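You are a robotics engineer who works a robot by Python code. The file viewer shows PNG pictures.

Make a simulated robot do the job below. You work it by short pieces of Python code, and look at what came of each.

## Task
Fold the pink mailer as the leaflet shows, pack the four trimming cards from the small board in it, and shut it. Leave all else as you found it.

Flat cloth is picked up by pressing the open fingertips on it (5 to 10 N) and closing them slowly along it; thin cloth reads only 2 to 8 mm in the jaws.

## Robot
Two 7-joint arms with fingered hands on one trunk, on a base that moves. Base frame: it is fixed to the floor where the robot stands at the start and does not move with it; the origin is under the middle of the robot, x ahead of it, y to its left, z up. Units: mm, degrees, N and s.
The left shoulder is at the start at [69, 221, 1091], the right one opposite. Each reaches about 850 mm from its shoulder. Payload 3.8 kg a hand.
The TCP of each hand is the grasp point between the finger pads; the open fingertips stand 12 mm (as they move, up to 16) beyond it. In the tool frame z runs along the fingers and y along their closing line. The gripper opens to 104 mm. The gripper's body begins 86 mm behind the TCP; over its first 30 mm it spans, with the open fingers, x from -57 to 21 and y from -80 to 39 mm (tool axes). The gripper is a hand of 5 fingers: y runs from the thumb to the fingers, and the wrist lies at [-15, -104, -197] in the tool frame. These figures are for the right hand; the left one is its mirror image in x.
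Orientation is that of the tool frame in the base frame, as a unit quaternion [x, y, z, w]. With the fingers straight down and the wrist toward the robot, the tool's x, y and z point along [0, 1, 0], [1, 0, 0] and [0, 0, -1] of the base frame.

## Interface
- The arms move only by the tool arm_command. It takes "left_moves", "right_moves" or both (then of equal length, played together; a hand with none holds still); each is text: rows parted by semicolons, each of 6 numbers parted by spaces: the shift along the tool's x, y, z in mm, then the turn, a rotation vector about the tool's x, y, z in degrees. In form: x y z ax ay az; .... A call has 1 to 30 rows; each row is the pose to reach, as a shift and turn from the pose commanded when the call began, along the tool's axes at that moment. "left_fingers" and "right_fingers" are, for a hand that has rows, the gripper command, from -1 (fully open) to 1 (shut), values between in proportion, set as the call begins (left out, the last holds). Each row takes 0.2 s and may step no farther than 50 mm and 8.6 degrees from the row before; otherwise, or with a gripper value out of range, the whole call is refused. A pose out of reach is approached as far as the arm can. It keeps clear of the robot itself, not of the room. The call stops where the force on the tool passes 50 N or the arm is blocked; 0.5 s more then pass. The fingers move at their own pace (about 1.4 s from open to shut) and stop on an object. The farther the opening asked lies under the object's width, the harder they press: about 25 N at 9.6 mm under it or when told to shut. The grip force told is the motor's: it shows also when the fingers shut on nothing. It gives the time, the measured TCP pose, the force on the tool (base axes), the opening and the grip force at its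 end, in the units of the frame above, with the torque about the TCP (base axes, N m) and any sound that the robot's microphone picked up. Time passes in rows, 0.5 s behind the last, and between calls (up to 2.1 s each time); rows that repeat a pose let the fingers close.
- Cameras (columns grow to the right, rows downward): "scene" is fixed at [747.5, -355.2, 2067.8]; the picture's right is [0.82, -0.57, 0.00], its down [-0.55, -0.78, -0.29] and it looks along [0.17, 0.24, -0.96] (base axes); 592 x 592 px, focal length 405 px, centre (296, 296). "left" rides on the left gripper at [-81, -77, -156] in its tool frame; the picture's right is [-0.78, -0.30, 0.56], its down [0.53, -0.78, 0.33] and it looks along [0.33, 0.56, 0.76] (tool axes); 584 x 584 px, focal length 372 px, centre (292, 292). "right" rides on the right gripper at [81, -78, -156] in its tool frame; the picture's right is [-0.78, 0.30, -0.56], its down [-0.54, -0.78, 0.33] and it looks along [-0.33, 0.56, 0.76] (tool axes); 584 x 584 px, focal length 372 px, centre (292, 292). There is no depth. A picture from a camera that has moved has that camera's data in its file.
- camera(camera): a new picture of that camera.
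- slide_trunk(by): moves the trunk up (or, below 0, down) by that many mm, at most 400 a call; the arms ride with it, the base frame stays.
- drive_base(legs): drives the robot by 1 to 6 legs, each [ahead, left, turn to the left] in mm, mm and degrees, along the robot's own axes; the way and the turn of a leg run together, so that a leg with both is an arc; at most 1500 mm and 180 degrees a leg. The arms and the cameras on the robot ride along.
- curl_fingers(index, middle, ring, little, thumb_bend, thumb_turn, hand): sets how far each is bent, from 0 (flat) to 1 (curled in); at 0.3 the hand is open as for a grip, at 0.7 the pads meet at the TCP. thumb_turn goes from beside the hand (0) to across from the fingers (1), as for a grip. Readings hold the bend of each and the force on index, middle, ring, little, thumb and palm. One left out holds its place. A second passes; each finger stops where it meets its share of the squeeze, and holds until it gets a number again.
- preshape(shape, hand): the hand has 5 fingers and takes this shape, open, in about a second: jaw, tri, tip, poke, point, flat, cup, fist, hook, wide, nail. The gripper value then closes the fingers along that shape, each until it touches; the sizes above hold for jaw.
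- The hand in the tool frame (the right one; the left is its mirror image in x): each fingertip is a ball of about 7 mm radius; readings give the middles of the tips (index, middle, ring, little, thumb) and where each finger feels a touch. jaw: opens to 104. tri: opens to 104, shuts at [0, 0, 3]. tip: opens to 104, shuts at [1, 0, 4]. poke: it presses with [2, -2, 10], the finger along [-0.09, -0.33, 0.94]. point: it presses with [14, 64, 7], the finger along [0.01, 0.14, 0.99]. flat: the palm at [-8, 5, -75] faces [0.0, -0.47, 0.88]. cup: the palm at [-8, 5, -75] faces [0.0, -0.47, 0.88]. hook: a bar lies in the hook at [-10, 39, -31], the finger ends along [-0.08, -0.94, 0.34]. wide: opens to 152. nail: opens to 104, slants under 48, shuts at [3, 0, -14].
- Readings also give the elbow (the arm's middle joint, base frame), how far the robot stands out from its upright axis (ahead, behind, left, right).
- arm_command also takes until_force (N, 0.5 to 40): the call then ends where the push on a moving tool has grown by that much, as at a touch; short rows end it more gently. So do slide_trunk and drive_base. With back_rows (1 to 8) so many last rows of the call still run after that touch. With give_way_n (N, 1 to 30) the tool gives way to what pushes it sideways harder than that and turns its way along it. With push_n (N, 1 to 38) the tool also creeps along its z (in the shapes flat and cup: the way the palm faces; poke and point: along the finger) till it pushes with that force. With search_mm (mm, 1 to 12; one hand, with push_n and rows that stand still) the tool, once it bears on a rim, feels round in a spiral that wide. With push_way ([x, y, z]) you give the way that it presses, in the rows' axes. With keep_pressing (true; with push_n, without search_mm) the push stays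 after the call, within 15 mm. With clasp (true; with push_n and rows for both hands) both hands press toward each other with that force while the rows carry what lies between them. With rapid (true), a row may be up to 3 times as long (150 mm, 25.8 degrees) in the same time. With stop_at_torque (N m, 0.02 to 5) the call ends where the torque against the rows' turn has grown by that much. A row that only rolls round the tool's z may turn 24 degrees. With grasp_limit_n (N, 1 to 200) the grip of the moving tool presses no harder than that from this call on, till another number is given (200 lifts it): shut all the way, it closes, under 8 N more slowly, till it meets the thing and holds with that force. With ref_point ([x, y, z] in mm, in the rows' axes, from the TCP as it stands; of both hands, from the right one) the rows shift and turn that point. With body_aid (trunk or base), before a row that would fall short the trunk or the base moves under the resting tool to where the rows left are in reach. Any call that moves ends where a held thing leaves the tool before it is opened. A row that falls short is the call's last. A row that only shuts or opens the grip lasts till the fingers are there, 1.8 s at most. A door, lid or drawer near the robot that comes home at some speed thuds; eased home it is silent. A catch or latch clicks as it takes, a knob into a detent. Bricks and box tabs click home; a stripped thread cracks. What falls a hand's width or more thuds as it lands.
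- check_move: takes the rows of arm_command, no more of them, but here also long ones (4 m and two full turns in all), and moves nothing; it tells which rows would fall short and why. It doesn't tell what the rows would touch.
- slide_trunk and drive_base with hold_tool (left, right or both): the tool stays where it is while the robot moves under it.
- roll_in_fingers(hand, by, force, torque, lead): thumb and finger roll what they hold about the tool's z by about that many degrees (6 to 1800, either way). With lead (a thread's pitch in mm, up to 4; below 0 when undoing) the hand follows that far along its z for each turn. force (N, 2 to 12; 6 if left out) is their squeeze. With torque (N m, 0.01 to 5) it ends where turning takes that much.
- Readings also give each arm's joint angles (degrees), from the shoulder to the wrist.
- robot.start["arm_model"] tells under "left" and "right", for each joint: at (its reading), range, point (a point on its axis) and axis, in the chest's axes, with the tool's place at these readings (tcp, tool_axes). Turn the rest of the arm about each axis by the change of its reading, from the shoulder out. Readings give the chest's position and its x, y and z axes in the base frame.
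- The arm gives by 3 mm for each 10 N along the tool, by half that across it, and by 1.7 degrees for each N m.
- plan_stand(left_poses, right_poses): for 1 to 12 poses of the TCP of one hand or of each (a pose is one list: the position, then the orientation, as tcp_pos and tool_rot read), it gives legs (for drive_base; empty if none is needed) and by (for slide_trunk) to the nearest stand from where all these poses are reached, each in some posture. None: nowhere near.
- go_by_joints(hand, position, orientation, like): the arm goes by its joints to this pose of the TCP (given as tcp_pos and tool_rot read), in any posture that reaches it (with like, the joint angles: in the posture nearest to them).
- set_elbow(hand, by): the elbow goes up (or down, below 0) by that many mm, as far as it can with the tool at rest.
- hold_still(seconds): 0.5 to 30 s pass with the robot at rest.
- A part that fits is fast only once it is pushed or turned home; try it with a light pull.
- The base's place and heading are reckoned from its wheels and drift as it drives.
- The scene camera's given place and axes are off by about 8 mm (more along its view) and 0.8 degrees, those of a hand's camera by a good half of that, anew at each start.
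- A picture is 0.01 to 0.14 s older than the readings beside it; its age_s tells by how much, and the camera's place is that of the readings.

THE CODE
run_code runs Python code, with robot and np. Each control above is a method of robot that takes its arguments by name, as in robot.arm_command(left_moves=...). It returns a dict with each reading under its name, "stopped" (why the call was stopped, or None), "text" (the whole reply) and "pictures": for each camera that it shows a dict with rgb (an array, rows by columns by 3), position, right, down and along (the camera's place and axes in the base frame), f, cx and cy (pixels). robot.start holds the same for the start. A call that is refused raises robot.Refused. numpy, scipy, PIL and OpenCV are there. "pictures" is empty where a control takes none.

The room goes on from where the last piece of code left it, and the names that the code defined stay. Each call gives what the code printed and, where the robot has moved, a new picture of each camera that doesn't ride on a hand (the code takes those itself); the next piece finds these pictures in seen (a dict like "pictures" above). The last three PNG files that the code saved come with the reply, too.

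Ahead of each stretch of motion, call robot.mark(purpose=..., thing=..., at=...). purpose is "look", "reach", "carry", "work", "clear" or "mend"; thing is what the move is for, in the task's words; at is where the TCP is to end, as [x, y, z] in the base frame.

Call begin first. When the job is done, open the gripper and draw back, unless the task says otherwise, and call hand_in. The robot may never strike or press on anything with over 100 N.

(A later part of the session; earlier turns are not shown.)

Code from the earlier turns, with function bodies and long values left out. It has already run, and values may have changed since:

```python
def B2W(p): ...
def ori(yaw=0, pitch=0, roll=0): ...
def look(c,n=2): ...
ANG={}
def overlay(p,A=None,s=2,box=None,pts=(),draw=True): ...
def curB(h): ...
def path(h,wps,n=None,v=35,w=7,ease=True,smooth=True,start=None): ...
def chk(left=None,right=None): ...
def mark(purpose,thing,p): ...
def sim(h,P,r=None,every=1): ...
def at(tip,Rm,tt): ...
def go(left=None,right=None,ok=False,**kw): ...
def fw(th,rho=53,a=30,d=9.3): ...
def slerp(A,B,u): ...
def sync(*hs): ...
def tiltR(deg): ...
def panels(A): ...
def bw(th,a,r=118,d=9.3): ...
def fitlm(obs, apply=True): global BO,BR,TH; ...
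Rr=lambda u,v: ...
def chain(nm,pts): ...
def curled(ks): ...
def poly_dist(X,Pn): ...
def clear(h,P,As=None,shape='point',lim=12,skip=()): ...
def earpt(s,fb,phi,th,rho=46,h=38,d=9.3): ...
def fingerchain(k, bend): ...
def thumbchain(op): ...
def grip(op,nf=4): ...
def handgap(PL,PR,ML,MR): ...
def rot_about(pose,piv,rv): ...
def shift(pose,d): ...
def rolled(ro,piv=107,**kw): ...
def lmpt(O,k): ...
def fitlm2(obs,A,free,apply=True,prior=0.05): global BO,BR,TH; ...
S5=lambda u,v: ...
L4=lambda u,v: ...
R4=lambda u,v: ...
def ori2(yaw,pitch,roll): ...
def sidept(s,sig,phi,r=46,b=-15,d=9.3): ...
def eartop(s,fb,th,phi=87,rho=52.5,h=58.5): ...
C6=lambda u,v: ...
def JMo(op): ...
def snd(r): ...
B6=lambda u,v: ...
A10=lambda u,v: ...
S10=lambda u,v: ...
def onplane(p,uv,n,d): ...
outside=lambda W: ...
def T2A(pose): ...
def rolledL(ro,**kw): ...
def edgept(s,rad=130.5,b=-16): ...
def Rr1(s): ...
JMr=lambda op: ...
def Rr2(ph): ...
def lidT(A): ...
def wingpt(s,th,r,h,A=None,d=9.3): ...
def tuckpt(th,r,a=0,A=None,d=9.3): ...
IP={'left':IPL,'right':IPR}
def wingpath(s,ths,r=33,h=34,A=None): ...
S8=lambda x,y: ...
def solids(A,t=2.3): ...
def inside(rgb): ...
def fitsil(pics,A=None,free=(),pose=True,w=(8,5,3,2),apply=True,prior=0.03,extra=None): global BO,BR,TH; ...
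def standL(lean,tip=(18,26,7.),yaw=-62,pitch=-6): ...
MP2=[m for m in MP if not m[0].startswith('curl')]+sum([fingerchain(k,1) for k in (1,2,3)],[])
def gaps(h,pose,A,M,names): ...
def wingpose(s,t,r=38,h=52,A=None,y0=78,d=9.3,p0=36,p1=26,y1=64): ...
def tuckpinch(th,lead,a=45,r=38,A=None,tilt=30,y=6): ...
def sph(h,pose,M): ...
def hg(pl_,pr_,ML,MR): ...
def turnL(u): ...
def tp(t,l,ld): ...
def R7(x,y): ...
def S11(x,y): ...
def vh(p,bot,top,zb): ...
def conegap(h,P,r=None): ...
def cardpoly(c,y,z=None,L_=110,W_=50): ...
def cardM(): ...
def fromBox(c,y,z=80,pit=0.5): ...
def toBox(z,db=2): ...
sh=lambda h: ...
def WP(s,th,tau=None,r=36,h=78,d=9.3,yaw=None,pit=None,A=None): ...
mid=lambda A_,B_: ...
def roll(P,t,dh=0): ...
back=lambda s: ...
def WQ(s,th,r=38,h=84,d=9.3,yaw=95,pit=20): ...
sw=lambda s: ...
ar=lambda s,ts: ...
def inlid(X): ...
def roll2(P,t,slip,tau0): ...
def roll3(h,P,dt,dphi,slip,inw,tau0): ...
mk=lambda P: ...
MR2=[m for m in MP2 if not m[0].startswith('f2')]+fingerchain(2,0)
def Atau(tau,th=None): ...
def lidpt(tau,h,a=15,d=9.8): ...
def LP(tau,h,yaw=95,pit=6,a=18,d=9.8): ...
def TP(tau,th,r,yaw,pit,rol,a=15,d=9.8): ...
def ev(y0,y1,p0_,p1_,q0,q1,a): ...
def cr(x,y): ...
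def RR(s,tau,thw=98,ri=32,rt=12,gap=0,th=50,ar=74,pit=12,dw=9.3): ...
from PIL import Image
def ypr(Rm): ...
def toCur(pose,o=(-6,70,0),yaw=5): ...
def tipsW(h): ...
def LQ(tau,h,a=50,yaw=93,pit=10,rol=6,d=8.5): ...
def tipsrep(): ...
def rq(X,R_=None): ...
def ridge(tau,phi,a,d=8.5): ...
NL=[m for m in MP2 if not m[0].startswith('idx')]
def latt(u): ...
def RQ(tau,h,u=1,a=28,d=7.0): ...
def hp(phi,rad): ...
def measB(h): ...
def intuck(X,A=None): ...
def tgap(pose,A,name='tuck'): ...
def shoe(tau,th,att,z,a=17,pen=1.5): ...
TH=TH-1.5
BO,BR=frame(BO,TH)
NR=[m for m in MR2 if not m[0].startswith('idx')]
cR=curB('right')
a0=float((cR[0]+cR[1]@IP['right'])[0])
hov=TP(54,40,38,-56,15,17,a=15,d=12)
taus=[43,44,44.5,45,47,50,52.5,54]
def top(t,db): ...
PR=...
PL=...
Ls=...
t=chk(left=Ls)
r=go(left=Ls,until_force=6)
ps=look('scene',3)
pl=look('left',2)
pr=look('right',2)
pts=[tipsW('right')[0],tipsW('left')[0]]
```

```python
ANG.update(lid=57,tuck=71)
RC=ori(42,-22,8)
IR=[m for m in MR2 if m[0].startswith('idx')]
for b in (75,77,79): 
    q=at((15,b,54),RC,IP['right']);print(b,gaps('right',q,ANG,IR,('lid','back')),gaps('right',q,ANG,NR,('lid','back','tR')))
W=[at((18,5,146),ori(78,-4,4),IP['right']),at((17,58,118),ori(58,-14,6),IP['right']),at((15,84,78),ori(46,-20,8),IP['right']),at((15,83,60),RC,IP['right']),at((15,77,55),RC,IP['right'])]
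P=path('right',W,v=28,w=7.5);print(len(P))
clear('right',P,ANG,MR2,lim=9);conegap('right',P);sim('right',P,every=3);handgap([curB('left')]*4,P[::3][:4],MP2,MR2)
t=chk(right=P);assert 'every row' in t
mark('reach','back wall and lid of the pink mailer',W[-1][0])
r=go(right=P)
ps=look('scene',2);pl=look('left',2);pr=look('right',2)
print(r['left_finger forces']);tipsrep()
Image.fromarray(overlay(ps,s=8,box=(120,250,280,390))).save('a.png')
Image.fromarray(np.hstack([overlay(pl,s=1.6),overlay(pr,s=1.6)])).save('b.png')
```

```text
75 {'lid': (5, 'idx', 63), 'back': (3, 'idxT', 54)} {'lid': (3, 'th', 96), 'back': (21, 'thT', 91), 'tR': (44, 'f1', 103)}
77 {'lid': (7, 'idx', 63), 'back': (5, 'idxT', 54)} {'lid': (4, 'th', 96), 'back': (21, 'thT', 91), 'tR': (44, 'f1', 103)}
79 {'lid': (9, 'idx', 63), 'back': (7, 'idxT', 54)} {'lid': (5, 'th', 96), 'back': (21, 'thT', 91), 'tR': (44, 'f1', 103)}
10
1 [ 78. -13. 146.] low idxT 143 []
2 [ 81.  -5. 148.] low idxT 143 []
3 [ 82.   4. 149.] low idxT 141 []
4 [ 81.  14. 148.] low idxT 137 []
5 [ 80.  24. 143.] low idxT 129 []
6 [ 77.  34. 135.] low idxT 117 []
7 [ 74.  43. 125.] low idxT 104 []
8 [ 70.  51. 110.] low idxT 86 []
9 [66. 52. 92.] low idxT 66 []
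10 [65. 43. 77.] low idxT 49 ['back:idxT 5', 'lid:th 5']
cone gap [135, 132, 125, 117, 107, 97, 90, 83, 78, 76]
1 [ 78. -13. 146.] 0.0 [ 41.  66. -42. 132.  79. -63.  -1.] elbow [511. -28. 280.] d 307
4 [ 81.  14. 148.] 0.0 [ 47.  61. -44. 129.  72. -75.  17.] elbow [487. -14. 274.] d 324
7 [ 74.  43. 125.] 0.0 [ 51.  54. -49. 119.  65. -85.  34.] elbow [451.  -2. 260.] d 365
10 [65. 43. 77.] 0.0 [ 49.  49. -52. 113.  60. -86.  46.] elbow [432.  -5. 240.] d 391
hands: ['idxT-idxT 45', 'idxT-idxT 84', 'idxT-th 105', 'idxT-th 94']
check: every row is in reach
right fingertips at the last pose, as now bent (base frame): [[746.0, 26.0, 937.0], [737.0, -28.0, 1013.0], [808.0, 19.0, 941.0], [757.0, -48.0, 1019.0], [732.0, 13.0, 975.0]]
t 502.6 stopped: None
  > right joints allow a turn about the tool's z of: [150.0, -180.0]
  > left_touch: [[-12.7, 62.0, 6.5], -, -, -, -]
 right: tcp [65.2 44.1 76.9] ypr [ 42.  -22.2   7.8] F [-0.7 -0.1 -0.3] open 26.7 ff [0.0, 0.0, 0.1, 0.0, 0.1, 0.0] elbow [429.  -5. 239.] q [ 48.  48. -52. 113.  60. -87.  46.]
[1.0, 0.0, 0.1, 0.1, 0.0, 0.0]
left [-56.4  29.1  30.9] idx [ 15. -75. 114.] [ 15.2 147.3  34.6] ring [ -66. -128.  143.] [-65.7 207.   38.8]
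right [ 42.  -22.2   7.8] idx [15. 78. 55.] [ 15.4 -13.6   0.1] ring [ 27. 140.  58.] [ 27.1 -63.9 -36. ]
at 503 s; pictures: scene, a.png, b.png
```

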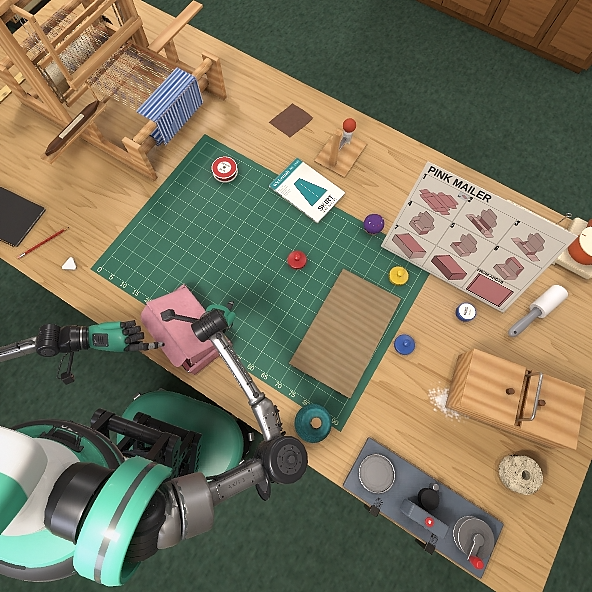

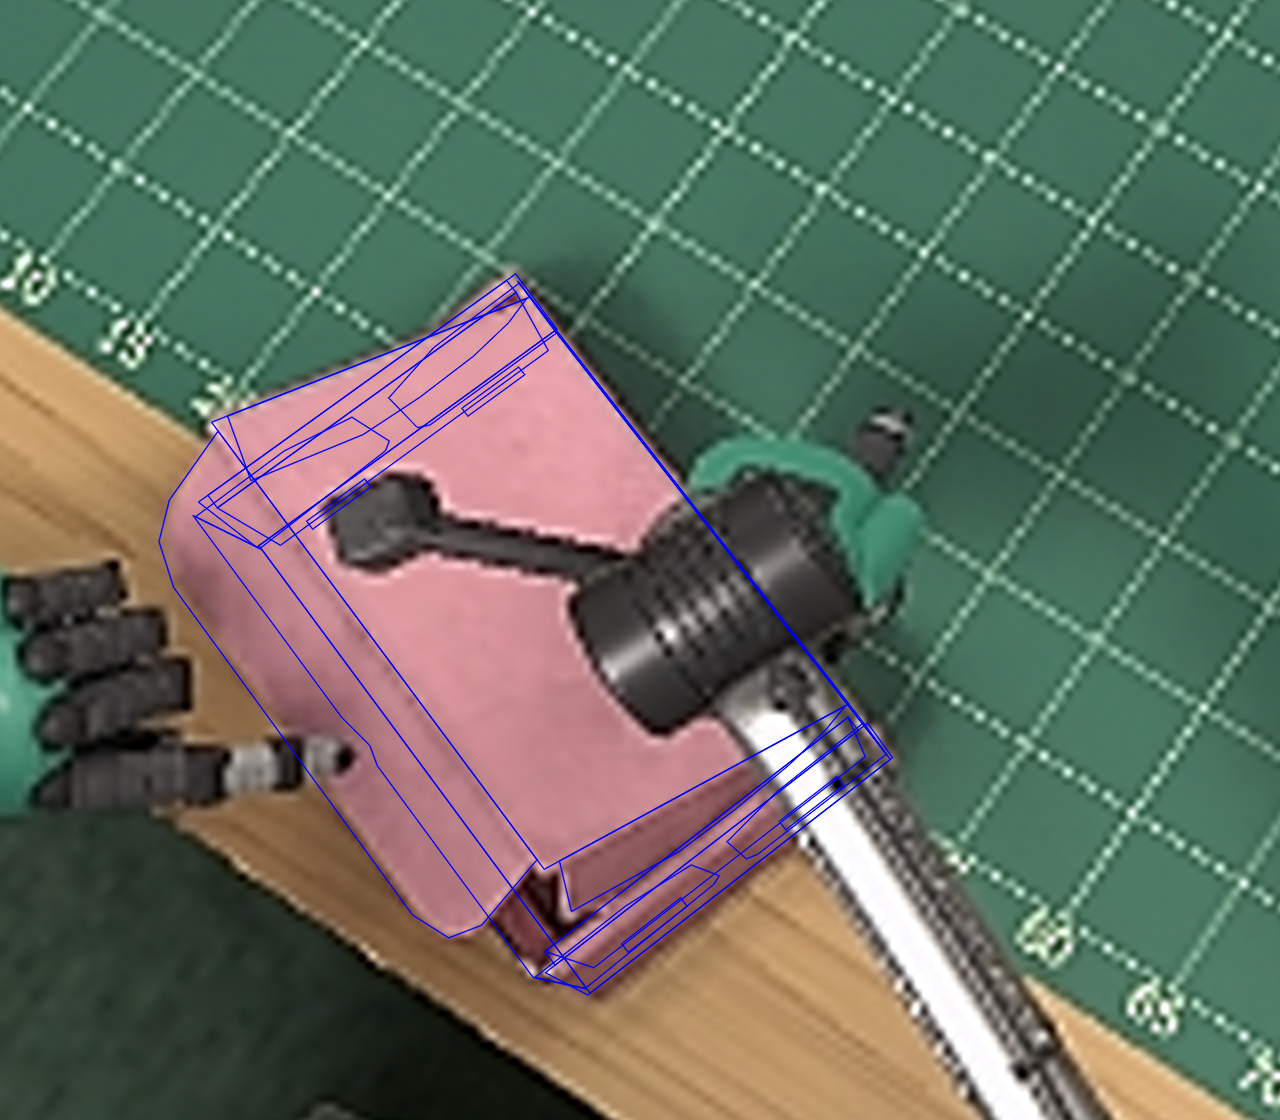

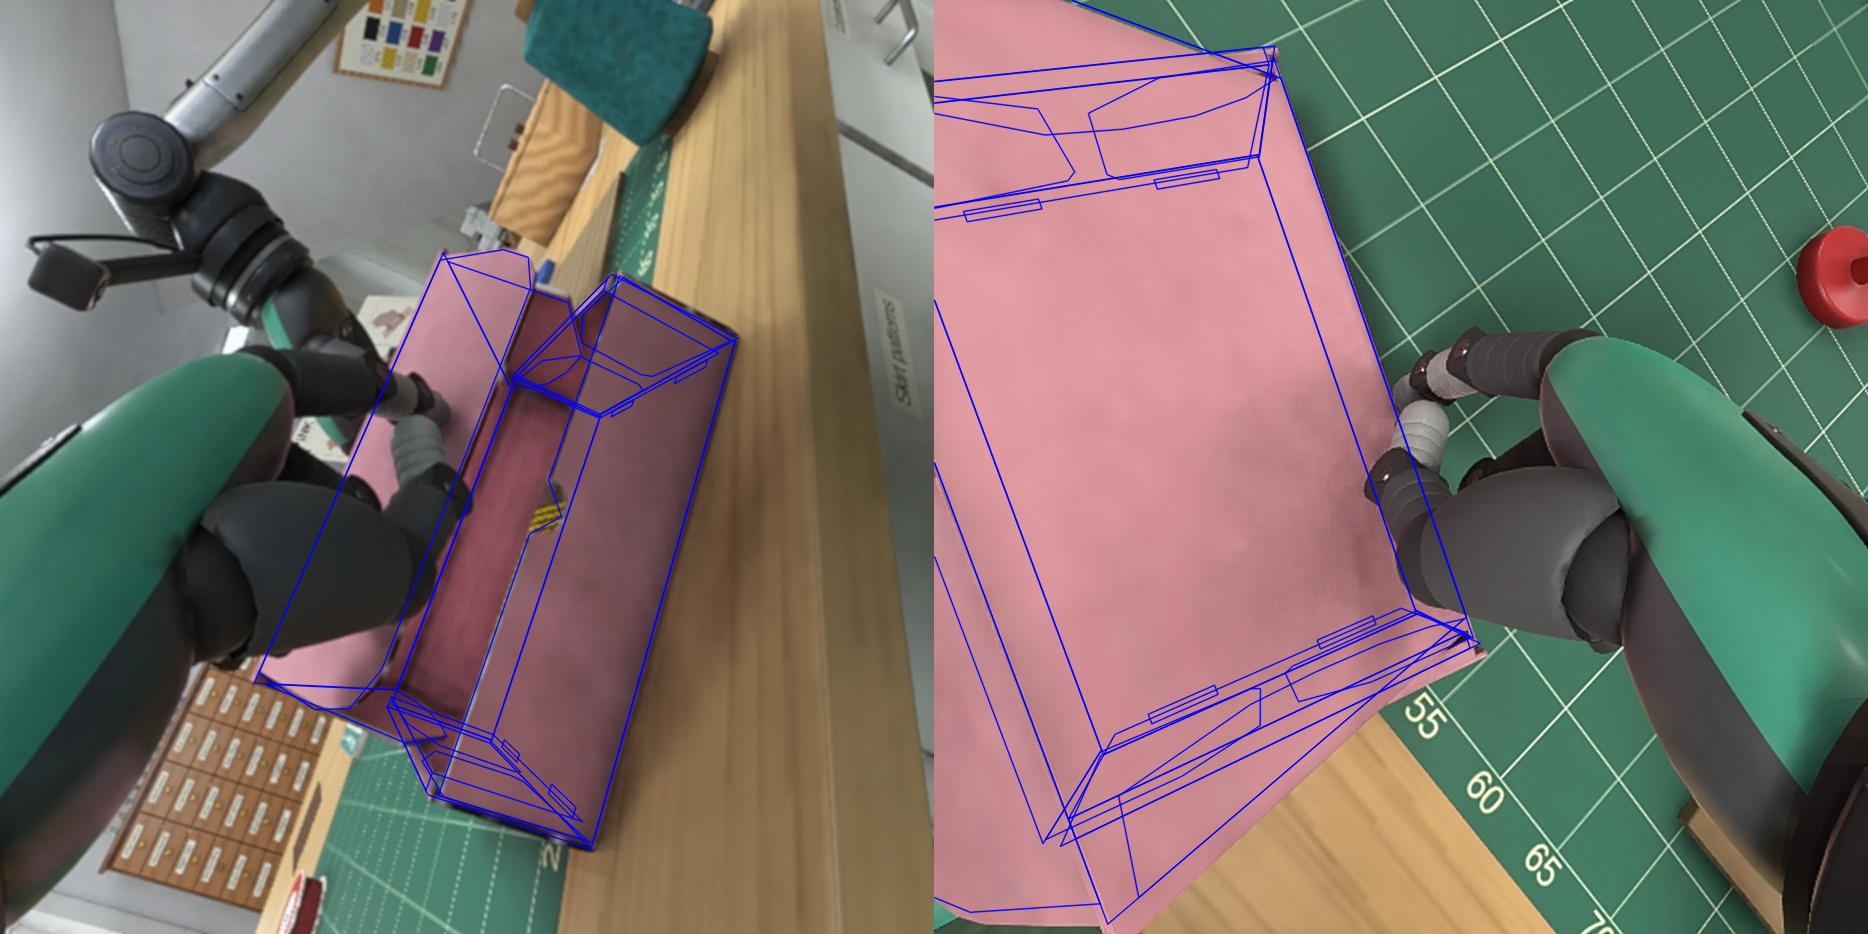

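```python
stg=[(57.5,78,38),(58.2,86,38.5),(59,93,39),(59.8,99,39),(60.5,104,39)]
Ls=[shift(TP(t,th,r_,-56,28-i,30.5-0.7*i,a=15,d=7+0.35*i),(0,0.4*i,-0.4*i)) for i,(t,th,r_) in enumerate(stg)]
Rs=[at((15,b,z),RC,IP['right']) for b,z in ((74.5,54),(73.2,53),(72.6,52),(72.3,51),(72,50))]
print([(p+Rm@IP['left']).round(1).tolist() for p,Rm in Ls]);print([gaps('right',q,Atau(s[0]),NR,('lid',)) for q,s in zip(Rs,stg)])
t=chk(left=Ls,right=Rs);assert 'every row' in t
mark('work','tuck flap of the pink mailer',TP(69,103,38,-56,24,28,a=15)[0])
r=go(left=Ls,right=Rs,until_force=8)
ps=look('scene',4);pl=look('left',2);pr=look('right',2)
ANG.update(lid=60.5,tuck=102);tipsrep();print(r['right_fingertips'])
Image.fromarray(overlay(ps,s=8,box=(120,250,280,390))).save('a.png')
Image.fromarray(np.hstack([overlay(pl,s=1.6),overlay(pr,s=1.6)])).save('b.png')
```

```text
[[15.0, -73.8, 109.9], [15.0, -71.1, 103.4], [15.0, -68.3, 97.6], [15.0, -65.3, 93.0], [15.0, -62.6, 89.3]]
[{'lid': (3, 'th', 96)}, {'lid': (2, 'th', 95)}, {'lid': (2, 'th', 94)}, {'lid': (1, 'th', 93)}, {'lid': (1, 'th', 92)}]
check: every row is in reach
left fingertips at the last pose, as now bent (base frame): [[606.0, 15.0, 972.0], [547.0, 82.0, 999.0], [551.0, 93.0, 1008.0], [555.0, 103.0, 1018.0], [569.0, 35.0, 978.0]]
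right fingertips at the last pose, as now bent (base frame): [[741.0, 26.0, 932.0], [732.0, -28.0, 1008.0], [803.0, 19.0, 936.0], [752.0, -48.0, 1014.0], [727.0, 12.0, 970.0]]
t 504.3 stopped: None
  > left joints allow a turn about the tool's z of: [260.0, -60.0]
  > right joints allow a turn about the tool's z of: [150.0, -190.0]
  > left_touch: [[-11.8, 68.6, 4.8], -, -, -, -]
  > right_touch: [[16.3, 59.8, 0.5], -, -, -, -]
 left: tcp [-40.  -86.2  70.2] ypr [-56.6  24.3  27.8] F [-0.9 -2.4  3.1] open 0.0 ff [4.0, 0.0, 0.0, 0.1, 0.0, 0.0] elbow [-246. -559.  184.] q [ 11.  52. -40. 130.  64. -30. -49.]
 right: tcp [64.8 39.2 73.3] ypr [ 41.9 -21.9   7.8] F [-0.3  1.6  0.7] open 27.4 ff [2.0, 0.0, 0.0, 0.1, 0.0, 0.1] elbow [436.  -5. 237.] q [ 48.  49. -53. 114.  59. -86.  47.]
left [-56.6  24.3  27.8] idx [ 17. -64.  90.] [ 17.1 126.9  40.7] ring [ -65. -112.  127.] [-64.6 187.2  31.7]
right [ 41.9 -21.9   7.8] idx [14. 76. 52.] [ 14.3 -12.9   4.7] ring [ 27. 135.  55.] [ 27.  -63.4 -26.9]
[[13.4, 64.6, -1.3], [-10.2, -7.1, -56.8], [-33.2, 96.9, -23.7], [-37.2, -10.3, -66.6], [17.6, 31.1, -26.6]]
at 504 s; pictures: scene, a.png, b.png
```

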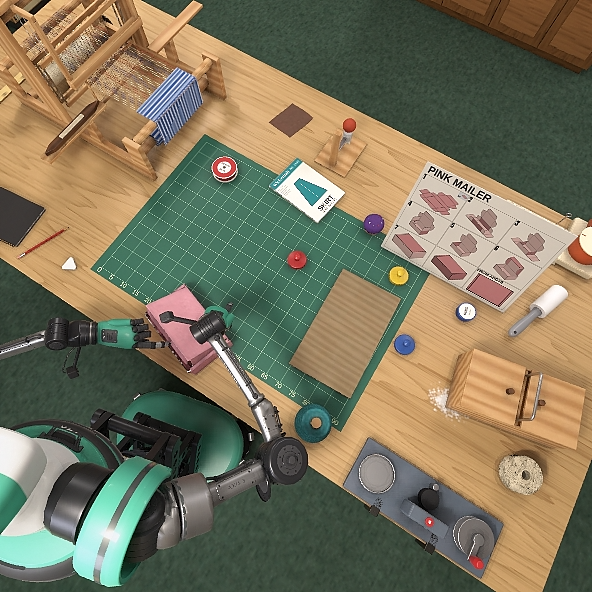

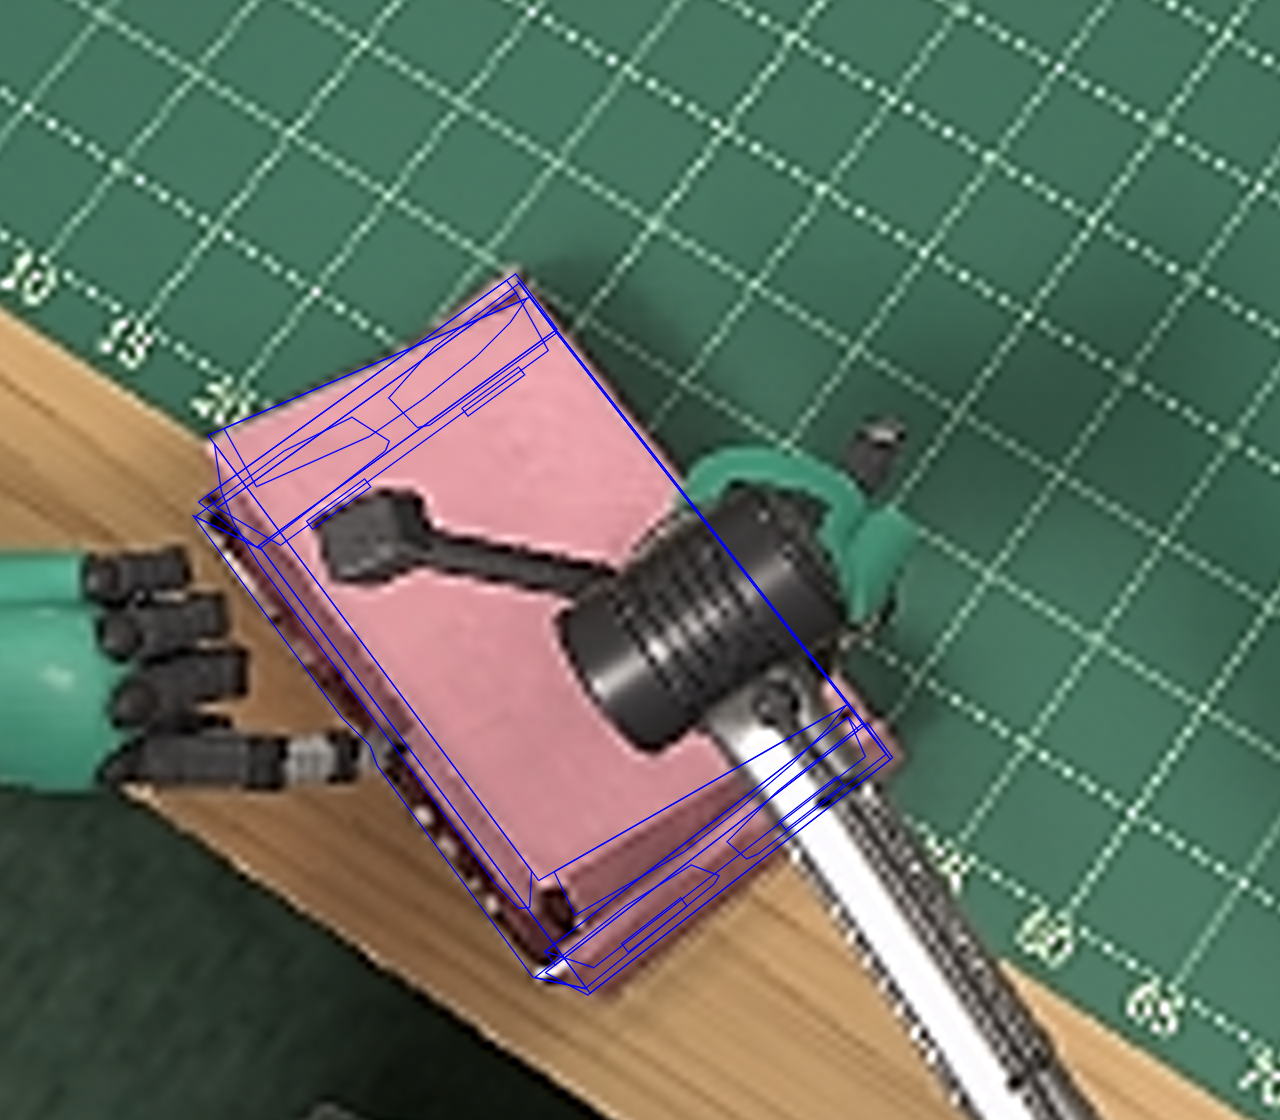

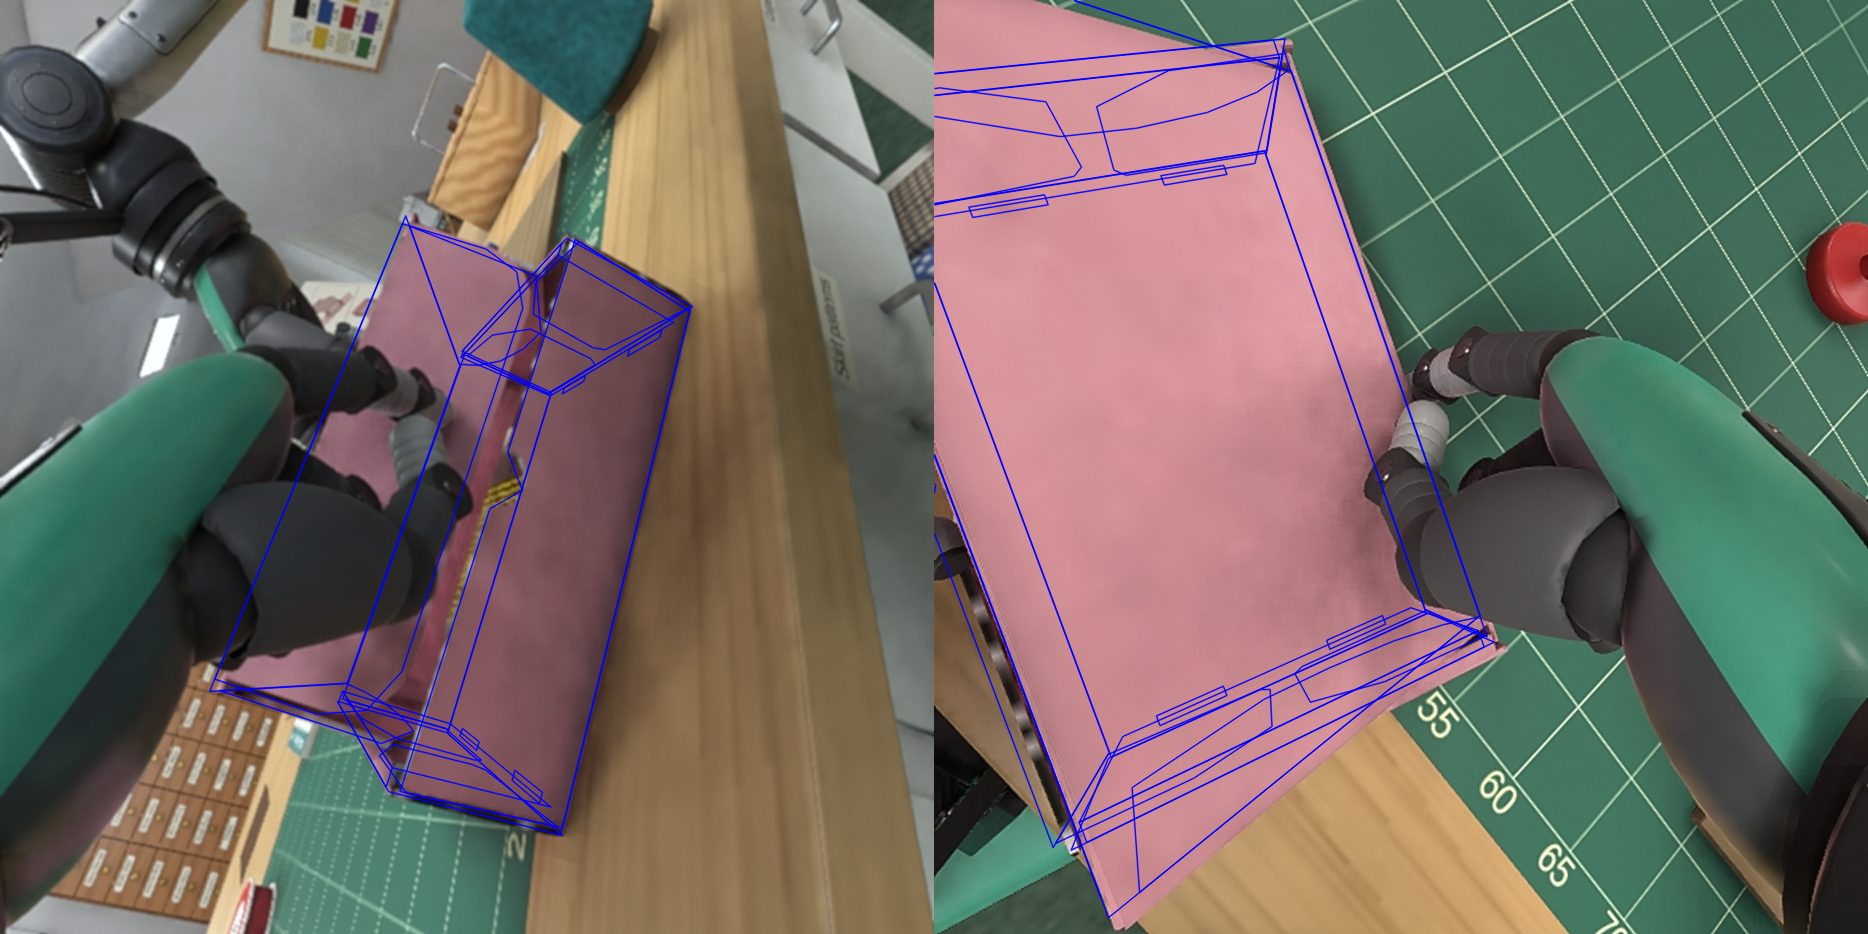

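```python
cR=curB('right');cL=curB('left');piv=np.array([15,72,54.])
Rs=[rot_about(cR,piv,[d,0,0]) for d in (3.5,7,10,13,15.5,17.5)]
Ls=[shift(cL,(0,db,dz)) for db,dz in ((0,0),(0,-1.5),(-0.1,-4),(-0.3,-7),(-0.5,-10),(-0.7,-12.5))]
print([gaps('right',q,Atau(t),NR,('lid',)) for q,t in zip(Rs,(62,63,65,67,69,70))],ypr(Rs[-1][1]))
t=chk(left=Ls,right=Rs);assert 'every row' in t
mark('work','lid of the pink mailer',Rs[-1][0])
r=go(left=Ls,right=Rs,until_force=9)
ps=look('scene',4);pl=look('left',2);pr=look('right',2)
ANG.update(lid=69,tuck=103);tipsrep();print(r['right_fingertips'])
Image.fromarray(overlay(ps,s=8,box=(120,250,280,390))).save('a.png')
Image.fromarray(np.hstack([overlay(pl,s=1.6),overlay(pr,s=1.6)])).save('b.png')
Image.fromarray(overlay(pl,s=2.6,box=(110,100,450,540),draw=False)).save('c.png')
```

```text
[{'lid': (-1, 'th', 90)}, {'lid': (-4, 'th', 87)}, {'lid': (-5, 'th', 85)}, {'lid': (-6, 'th', 83)}, {'lid': (-7, 'th', 81)}, {'lid': (-8, 'th', 80)}] [38.9 -8.6 -3.7]
check: every row is in reach
left fingertips at the last pose, as now bent (base frame): [[604.0, 14.0, 958.0], [546.0, 82.0, 987.0], [550.0, 93.0, 996.0], [554.0, 103.0, 1005.0], [568.0, 35.0, 966.0]]
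right fingertips at the last pose, as now bent (base frame): [[744.0, 26.0, 934.0], [712.0, -30.0, 1001.0], [801.0, 19.0, 954.0], [729.0, -50.0, 1012.0], [718.0, 12.0, 964.0]]
t 506.0 stopped: None
  > left joints allow a turn about the tool's z of: [260.0, -60.0]
  > right joints allow a turn about the tool's z of: [110.0, -220.0]
  > left_touch: [[-10.3, 67.3, 5.7], -, -, -, -]
  > right_touch: [[16.5, 59.3, -4.3], -, -, -, [18.1, 8.1, -20.0]]
 left: tcp [-39.2 -86.8  57.4] ypr [-56.8  24.1  27.8] F [-0.2 -3.5  0.7] open 95.9 ff [3.6, 0.0, 0.0, 0.1, 0.0, 0.0] elbow [-239. -563.  181.] q [ 10.  52. -40. 128.  64. -29. -51.]
 right: tcp [65.1 35.5 63. ] ypr [38.7 -8.5 -3.5] F [0.4 1.7 2.9] open 27.1 ff [1.0, 0.1, 0.0, 0.1, 4.0, 0.0] elbow [438.  -9. 234.] q [ 46.  50. -59. 125.  38. -86.  55.]
left [-56.8  24.1  27.8] idx [ 15. -65.  75.] [ 15.3 128.2  35.7] ring [ -64. -112.  114.] [-63.8 185.7  15.7]
right [38.7 -8.5 -3.5] idx [15. 77. 54.] [ 14.6 -12.4   4.4] ring [ 28. 133.  74.] [ 27.5 -57.5 -34.5]
[[13.4, 64.6, -1.3], [-10.2, -7.1, -56.8], [-33.2, 96.9, -23.7], [-37.2, -10.3, -66.6], [16.9, 32.3, -27.9]]
at 506 s; pictures: scene, a.png, b.png, c.png
```

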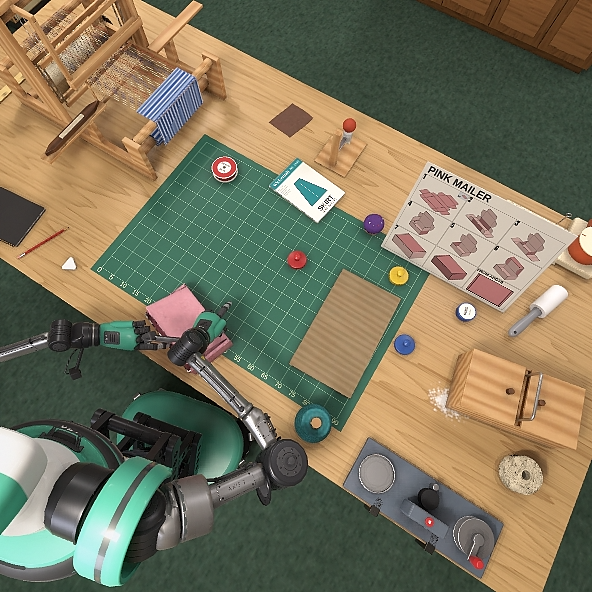

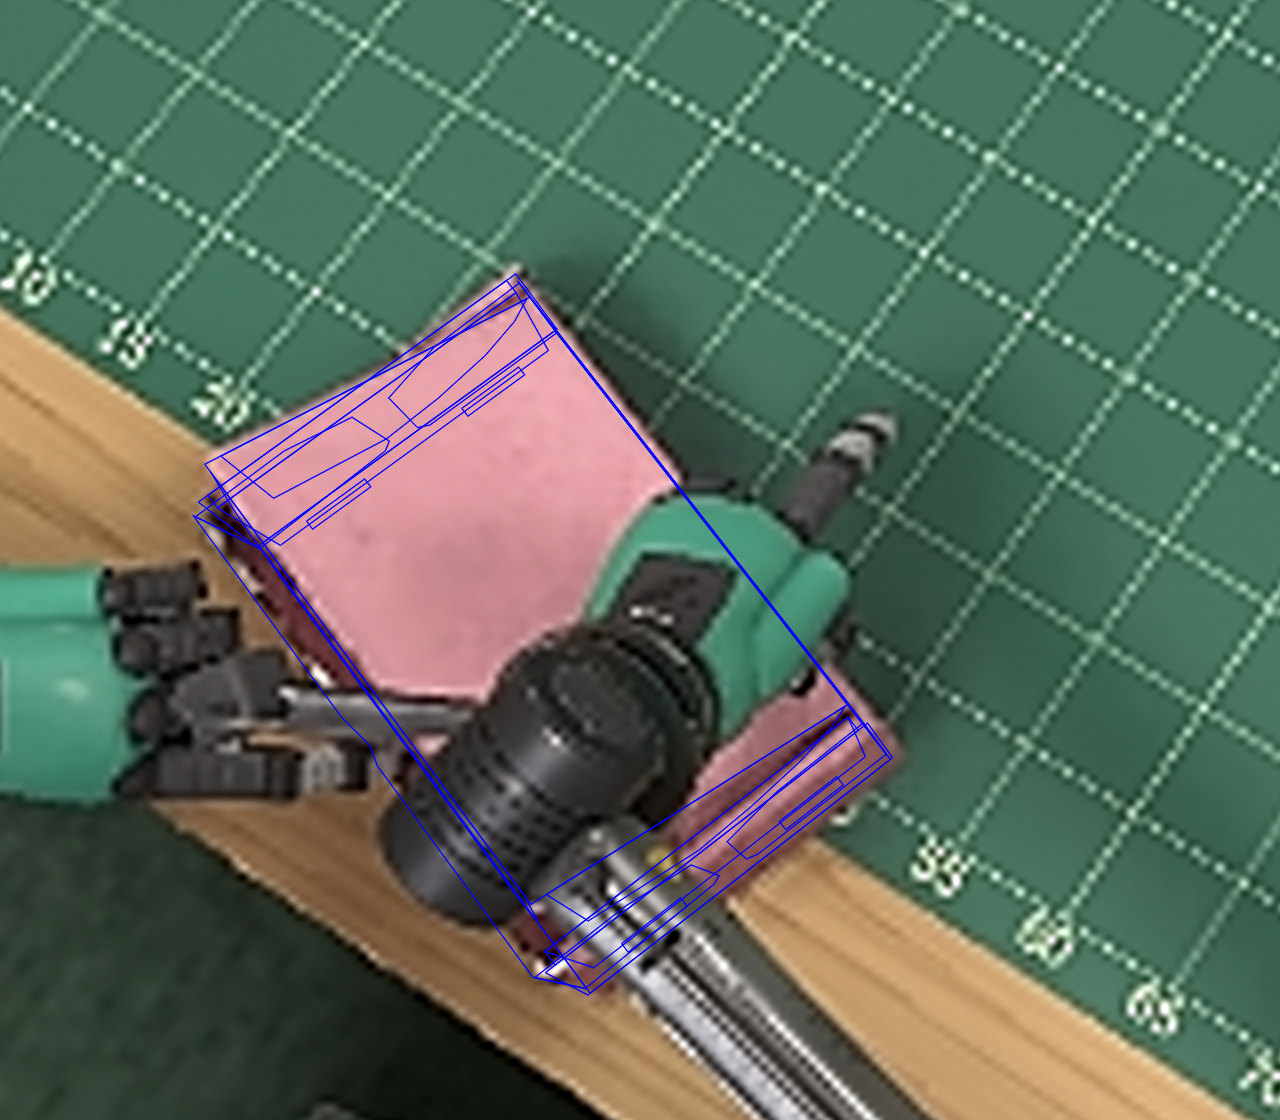

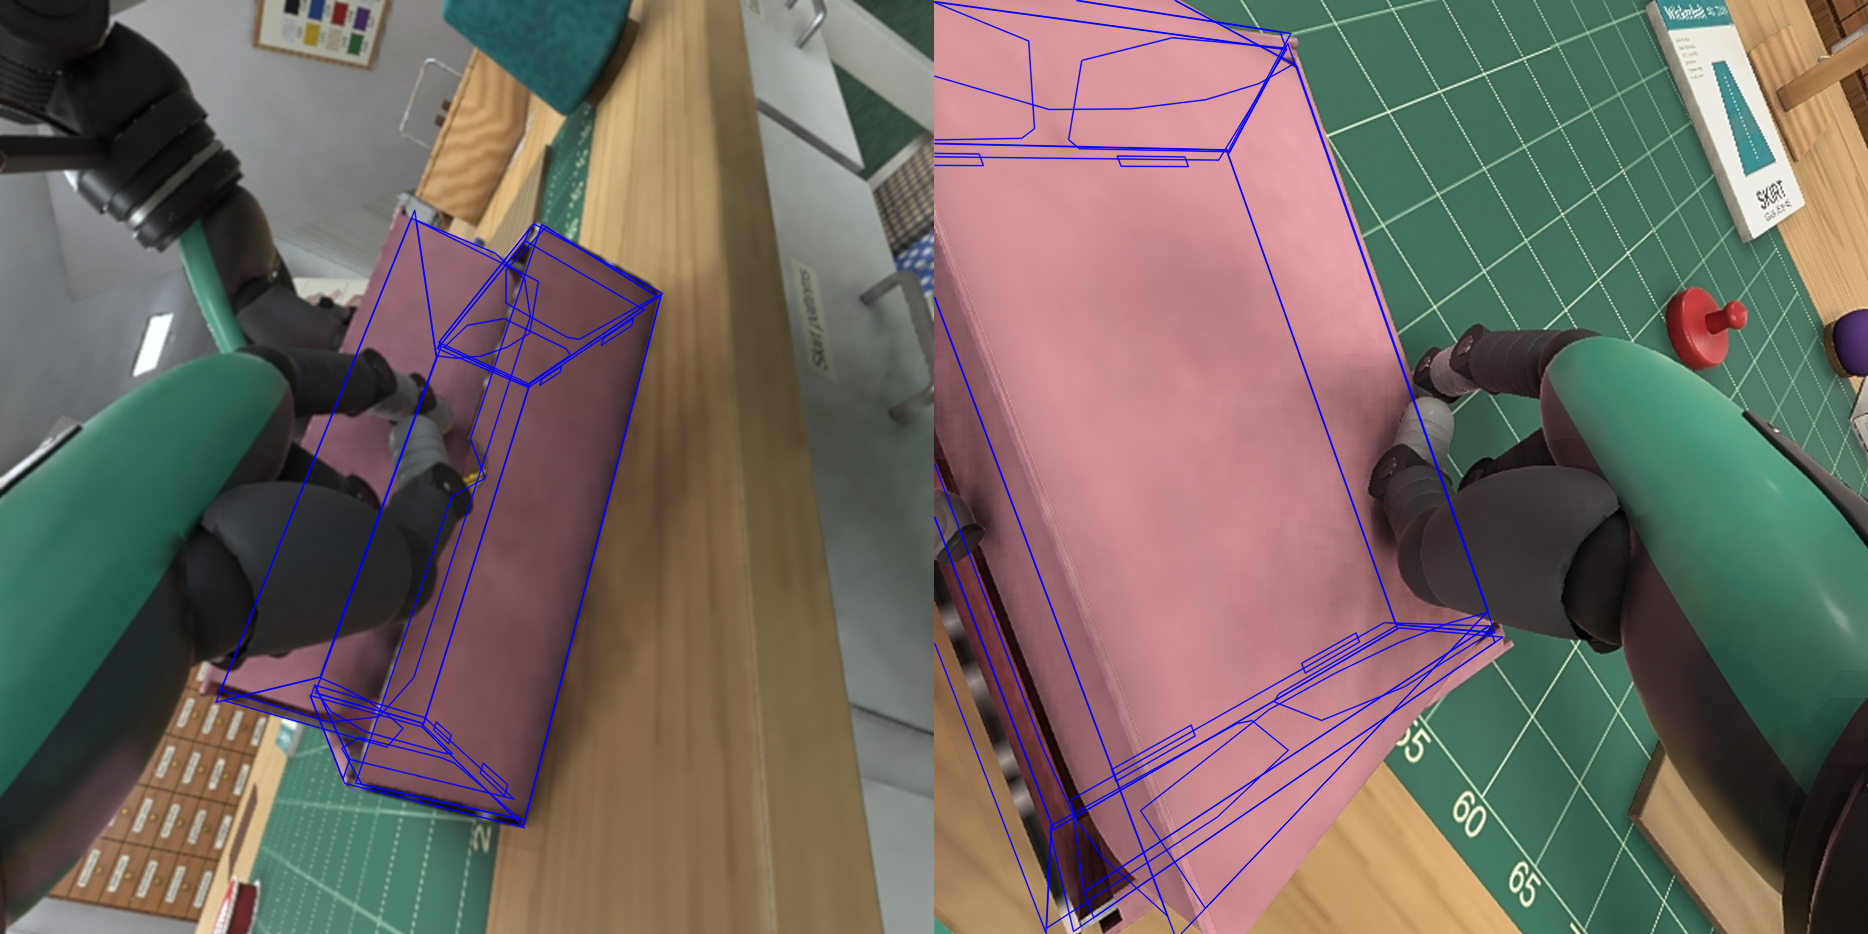

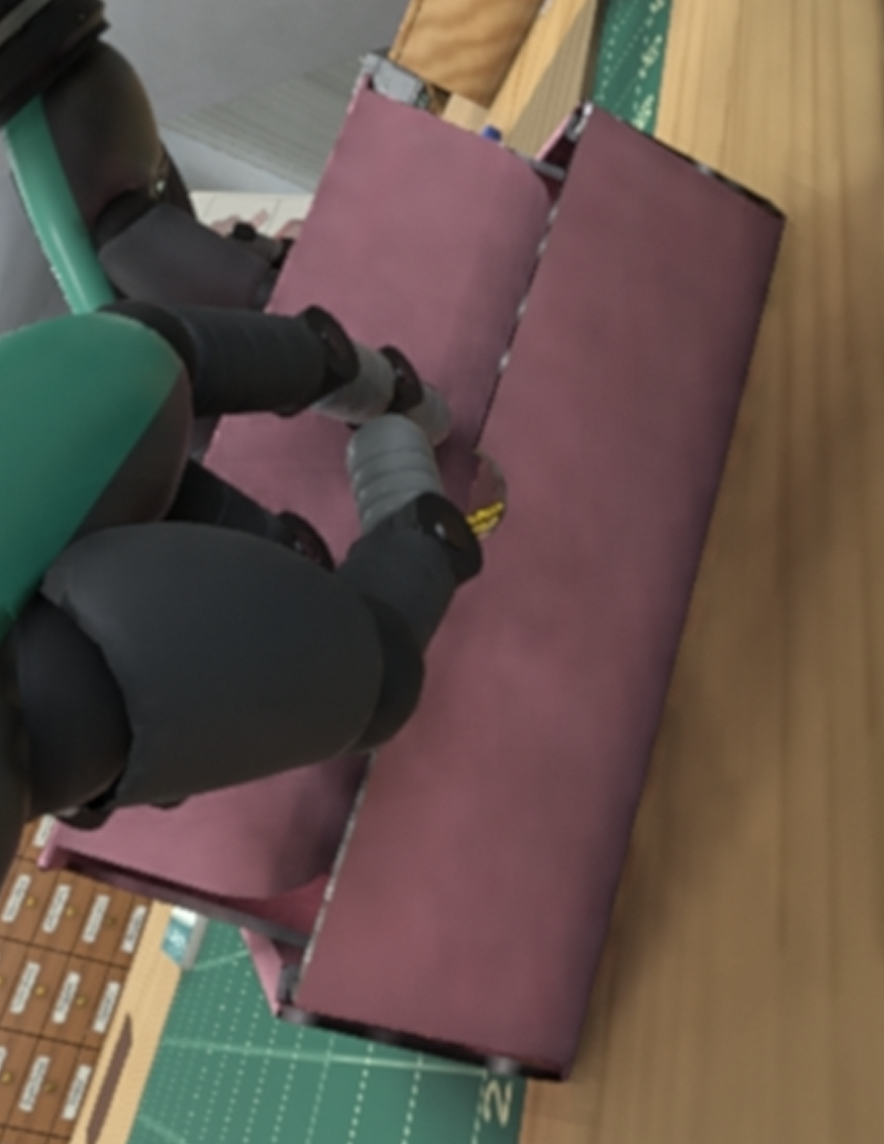

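```python
BO=B2W(np.array([1.5,2,0]));ANG.update(lid=67,tuck=104)
cR=curB('right');cL=curB('left')
handgap([cL],[cR],MP2,MR2)
print('cam',(cR[0]+cR[1]@np.array([84,-82,-162])).round(),'thumb touch',inlid(measB('right')[0]+measB('right')[1]@np.array([18.1,8.1,-20.0])))
for dz,t in ((6,74),(13,83),(21,90)):
    q=shift(cR,(0,0,-dz));handgap([cL,shift(cL,(0,-25,5))],[q,q],MP2,MR2)
    T=np.array([m[1] for m in MR2]);rr=np.array([m[2] for m in MR2]);X=q[0]+T@q[1].T;d=poly_dist(X,panels(Atau(t))['lid'])-rr-1.5
    print(t,{n:round(min(d[i] for i,m in enumerate(MR2) if m[0].startswith(n))) for n in ('th','f1','f3','palm','idx')},gaps('right',q,Atau(t),MR2,('tR',)))
```

```text
hands: ['idxT-th 66']
cam [ 26. -72. 227.] thumb touch [41.8 41.2 -2. ]
hands: ['idxT-th 64', 'f3-camT 80']
74 {'th': -11, 'f1': 6, 'f3': 24, 'palm': 47, 'idx': -3} {'tR': (32, 'f3', 99)}
hands: ['idxT-th 63', 'f3-camT 75']
83 {'th': -11, 'f1': 1, 'f3': 17, 'palm': 45, 'idx': -5} {'tR': (26, 'f3', 92)}
hands: ['idxT-th 62', 'f3-camT 71']
90 {'th': -10, 'f1': -5, 'f3': 10, 'palm': 40, 'idx': -7} {'tR': (20, 'f3', 87)}
at 506 s; pictures: none, as the robot has not moved
```

```python
tipL=cL[0]+cL[1]@IP['left'];print(tipL.round(1))
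Rs=[shift(cR,(0,0,-z)) for z in (2.2,4.4,6.5,7,7,7,7,7,7)]
Ls=[shift(cL,(0,0,-2)),shift(cL,(0,-0.5,-3)),shift(cL,(0,-3,-3)),shift(cL,(-1,-11,1))]
Ls+=[at(x,ori(*o),IP['left']) for x,o in (((8,-81,92),(-58,22,24)),((1,-76,110),(-60,19,18)),((-6,-62,118),(-62,16,12)),((-10,-49,116),(-64,13,7)),((-12,-44,111),(-65,12,4)))]
A7=Atau(74,98)
print([(round(min(tgap(q,A7,n)[0] for n in ('tuck','lid','front')))) for q in Ls[3:]]);handgap(Ls[3:],Rs[3:],MP2,MR2)
t=chk(left=Ls,right=Rs);assert 'every row' in t
r=go(left=Ls[:3],right=Rs[:3],until_force=9)
pl=look('left',2)
Image.fromarray(overlay(pl,Atau(73,102),s=1.6)).save('c.png')
assert r['stopped'] is None and r['right_finger forces'][4]>2.5
mark('reach','lid of the pink mailer',Ls[-1][0])
r=go(left=Ls[3:],right=Rs[3:])
ps=look('scene',4);pl=look('left',2);pr=look('right',2)
ANG.update(lid=74,tuck=98);tipsrep()
Image.fromarray(overlay(ps,s=8,box=(120,250,280,390))).save('a.png')
Image.fromarray(np.hstack([overlay(pl,s=1.6),overlay(pr,s=1.6)])).save('b.png')
```

```text
[ 13.5 -65.3  76.8]
[6, 12, 12, 13, 12, 8]
hands: ['idxT-th 74', 'palm-camT 71', 'idx-camT 55', 'idx-camT 47', 'idx-camT 51', 'idx-camT 57']
check: every row is in reach
left fingertips at the last pose, as now bent (base frame): [[623.0, 44.0, 991.0], [603.0, 122.0, 1036.0], [613.0, 131.0, 1041.0], [623.0, 139.0, 1047.0], [601.0, 71.0, 1013.0]]
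right fingertips at the last pose, as now bent (base frame): [[744.0, 26.0, 927.0], [712.0, -29.0, 994.0], [801.0, 19.0, 947.0], [729.0, -50.0, 1005.0], [719.0, 12.0, 958.0]]
t 507.1 stopped: None
  > left joints allow a turn about the tool's z of: [260.0, -60.0]
  > right joints allow a turn about the tool's z of: [110.0, -220.0]
  > left_touch: [[-11.4, 67.6, 5.6], -, -, -, -]
  > right_touch: [[16.2, 58.2, -6.2], -, -, -, [18.1, 9.7, -20.0]]
 left: tcp [-40.9 -93.7  53.9] ypr [-56.6  23.8  27.8] F [-0.5 -3.6 -0.1] open 95.9 ff [3.1, 0.0, 0.1, 0.1, 0.0, 0.1] elbow [-240. -565.  182.] q [  9.  52. -40. 128.  64. -29. -51.]
 right: tcp [62.2 32.7 58.2] ypr [38.9 -8.1 -3.5] F [ 2.6  1.  10.4] open 27.3 ff [1.1, 0.0, 0.1, 0.0, 9.2, 0.1] elbow [439. -12. 232.] q [ 46.  50. -60. 124.  36. -86.  55.]
t 509.4 stopped: None
  > left joints allow a turn about the tool's z of: [140.0, -130.0]
  > right joints allow a turn about the tool's z of: [110.0, -220.0]
  > right_touch: [[17.3, 59.9, -6.5], -, -, -, [18.6, 9.2, -20.2]]
 left: tcp [-72.6 -57.5  98.4] ypr [-65.2  12.    3.8] F [ 0.1  0.3 -0.1] open 0.0 ff [0.0, 0.1, 0.0, 0.1, 0.1, 0.0] elbow [-263. -432.  201.] q [ 42.  39. -46. 106.  91. -70. -53.]
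 right: tcp [62.5 32.7 57.7] ypr [38.9 -8.1 -3.5] F [ 0.2  1.6 10.2] open 27.4 ff [1.0, 0.1, 0.0, 0.1, 9.0, 0.1] elbow [439. -12. 232.] q [ 46.  50. -60. 125.  36. -86.  55.]
left [-65.2  12.    3.8] idx [-11. -44. 110.] [-11.2 119.7 -15.2] ring [-100.  -48.  159.] [-100.1  137.4  -60.8]
right [38.9 -8.1 -3.5] idx [12. 74. 49.] [ 11.9 -10.6  10.9] ring [ 25. 130.  70.] [ 24.7 -58.7 -24.1]
at 509 s; pictures: scene, c.png, a.png, b.png
```

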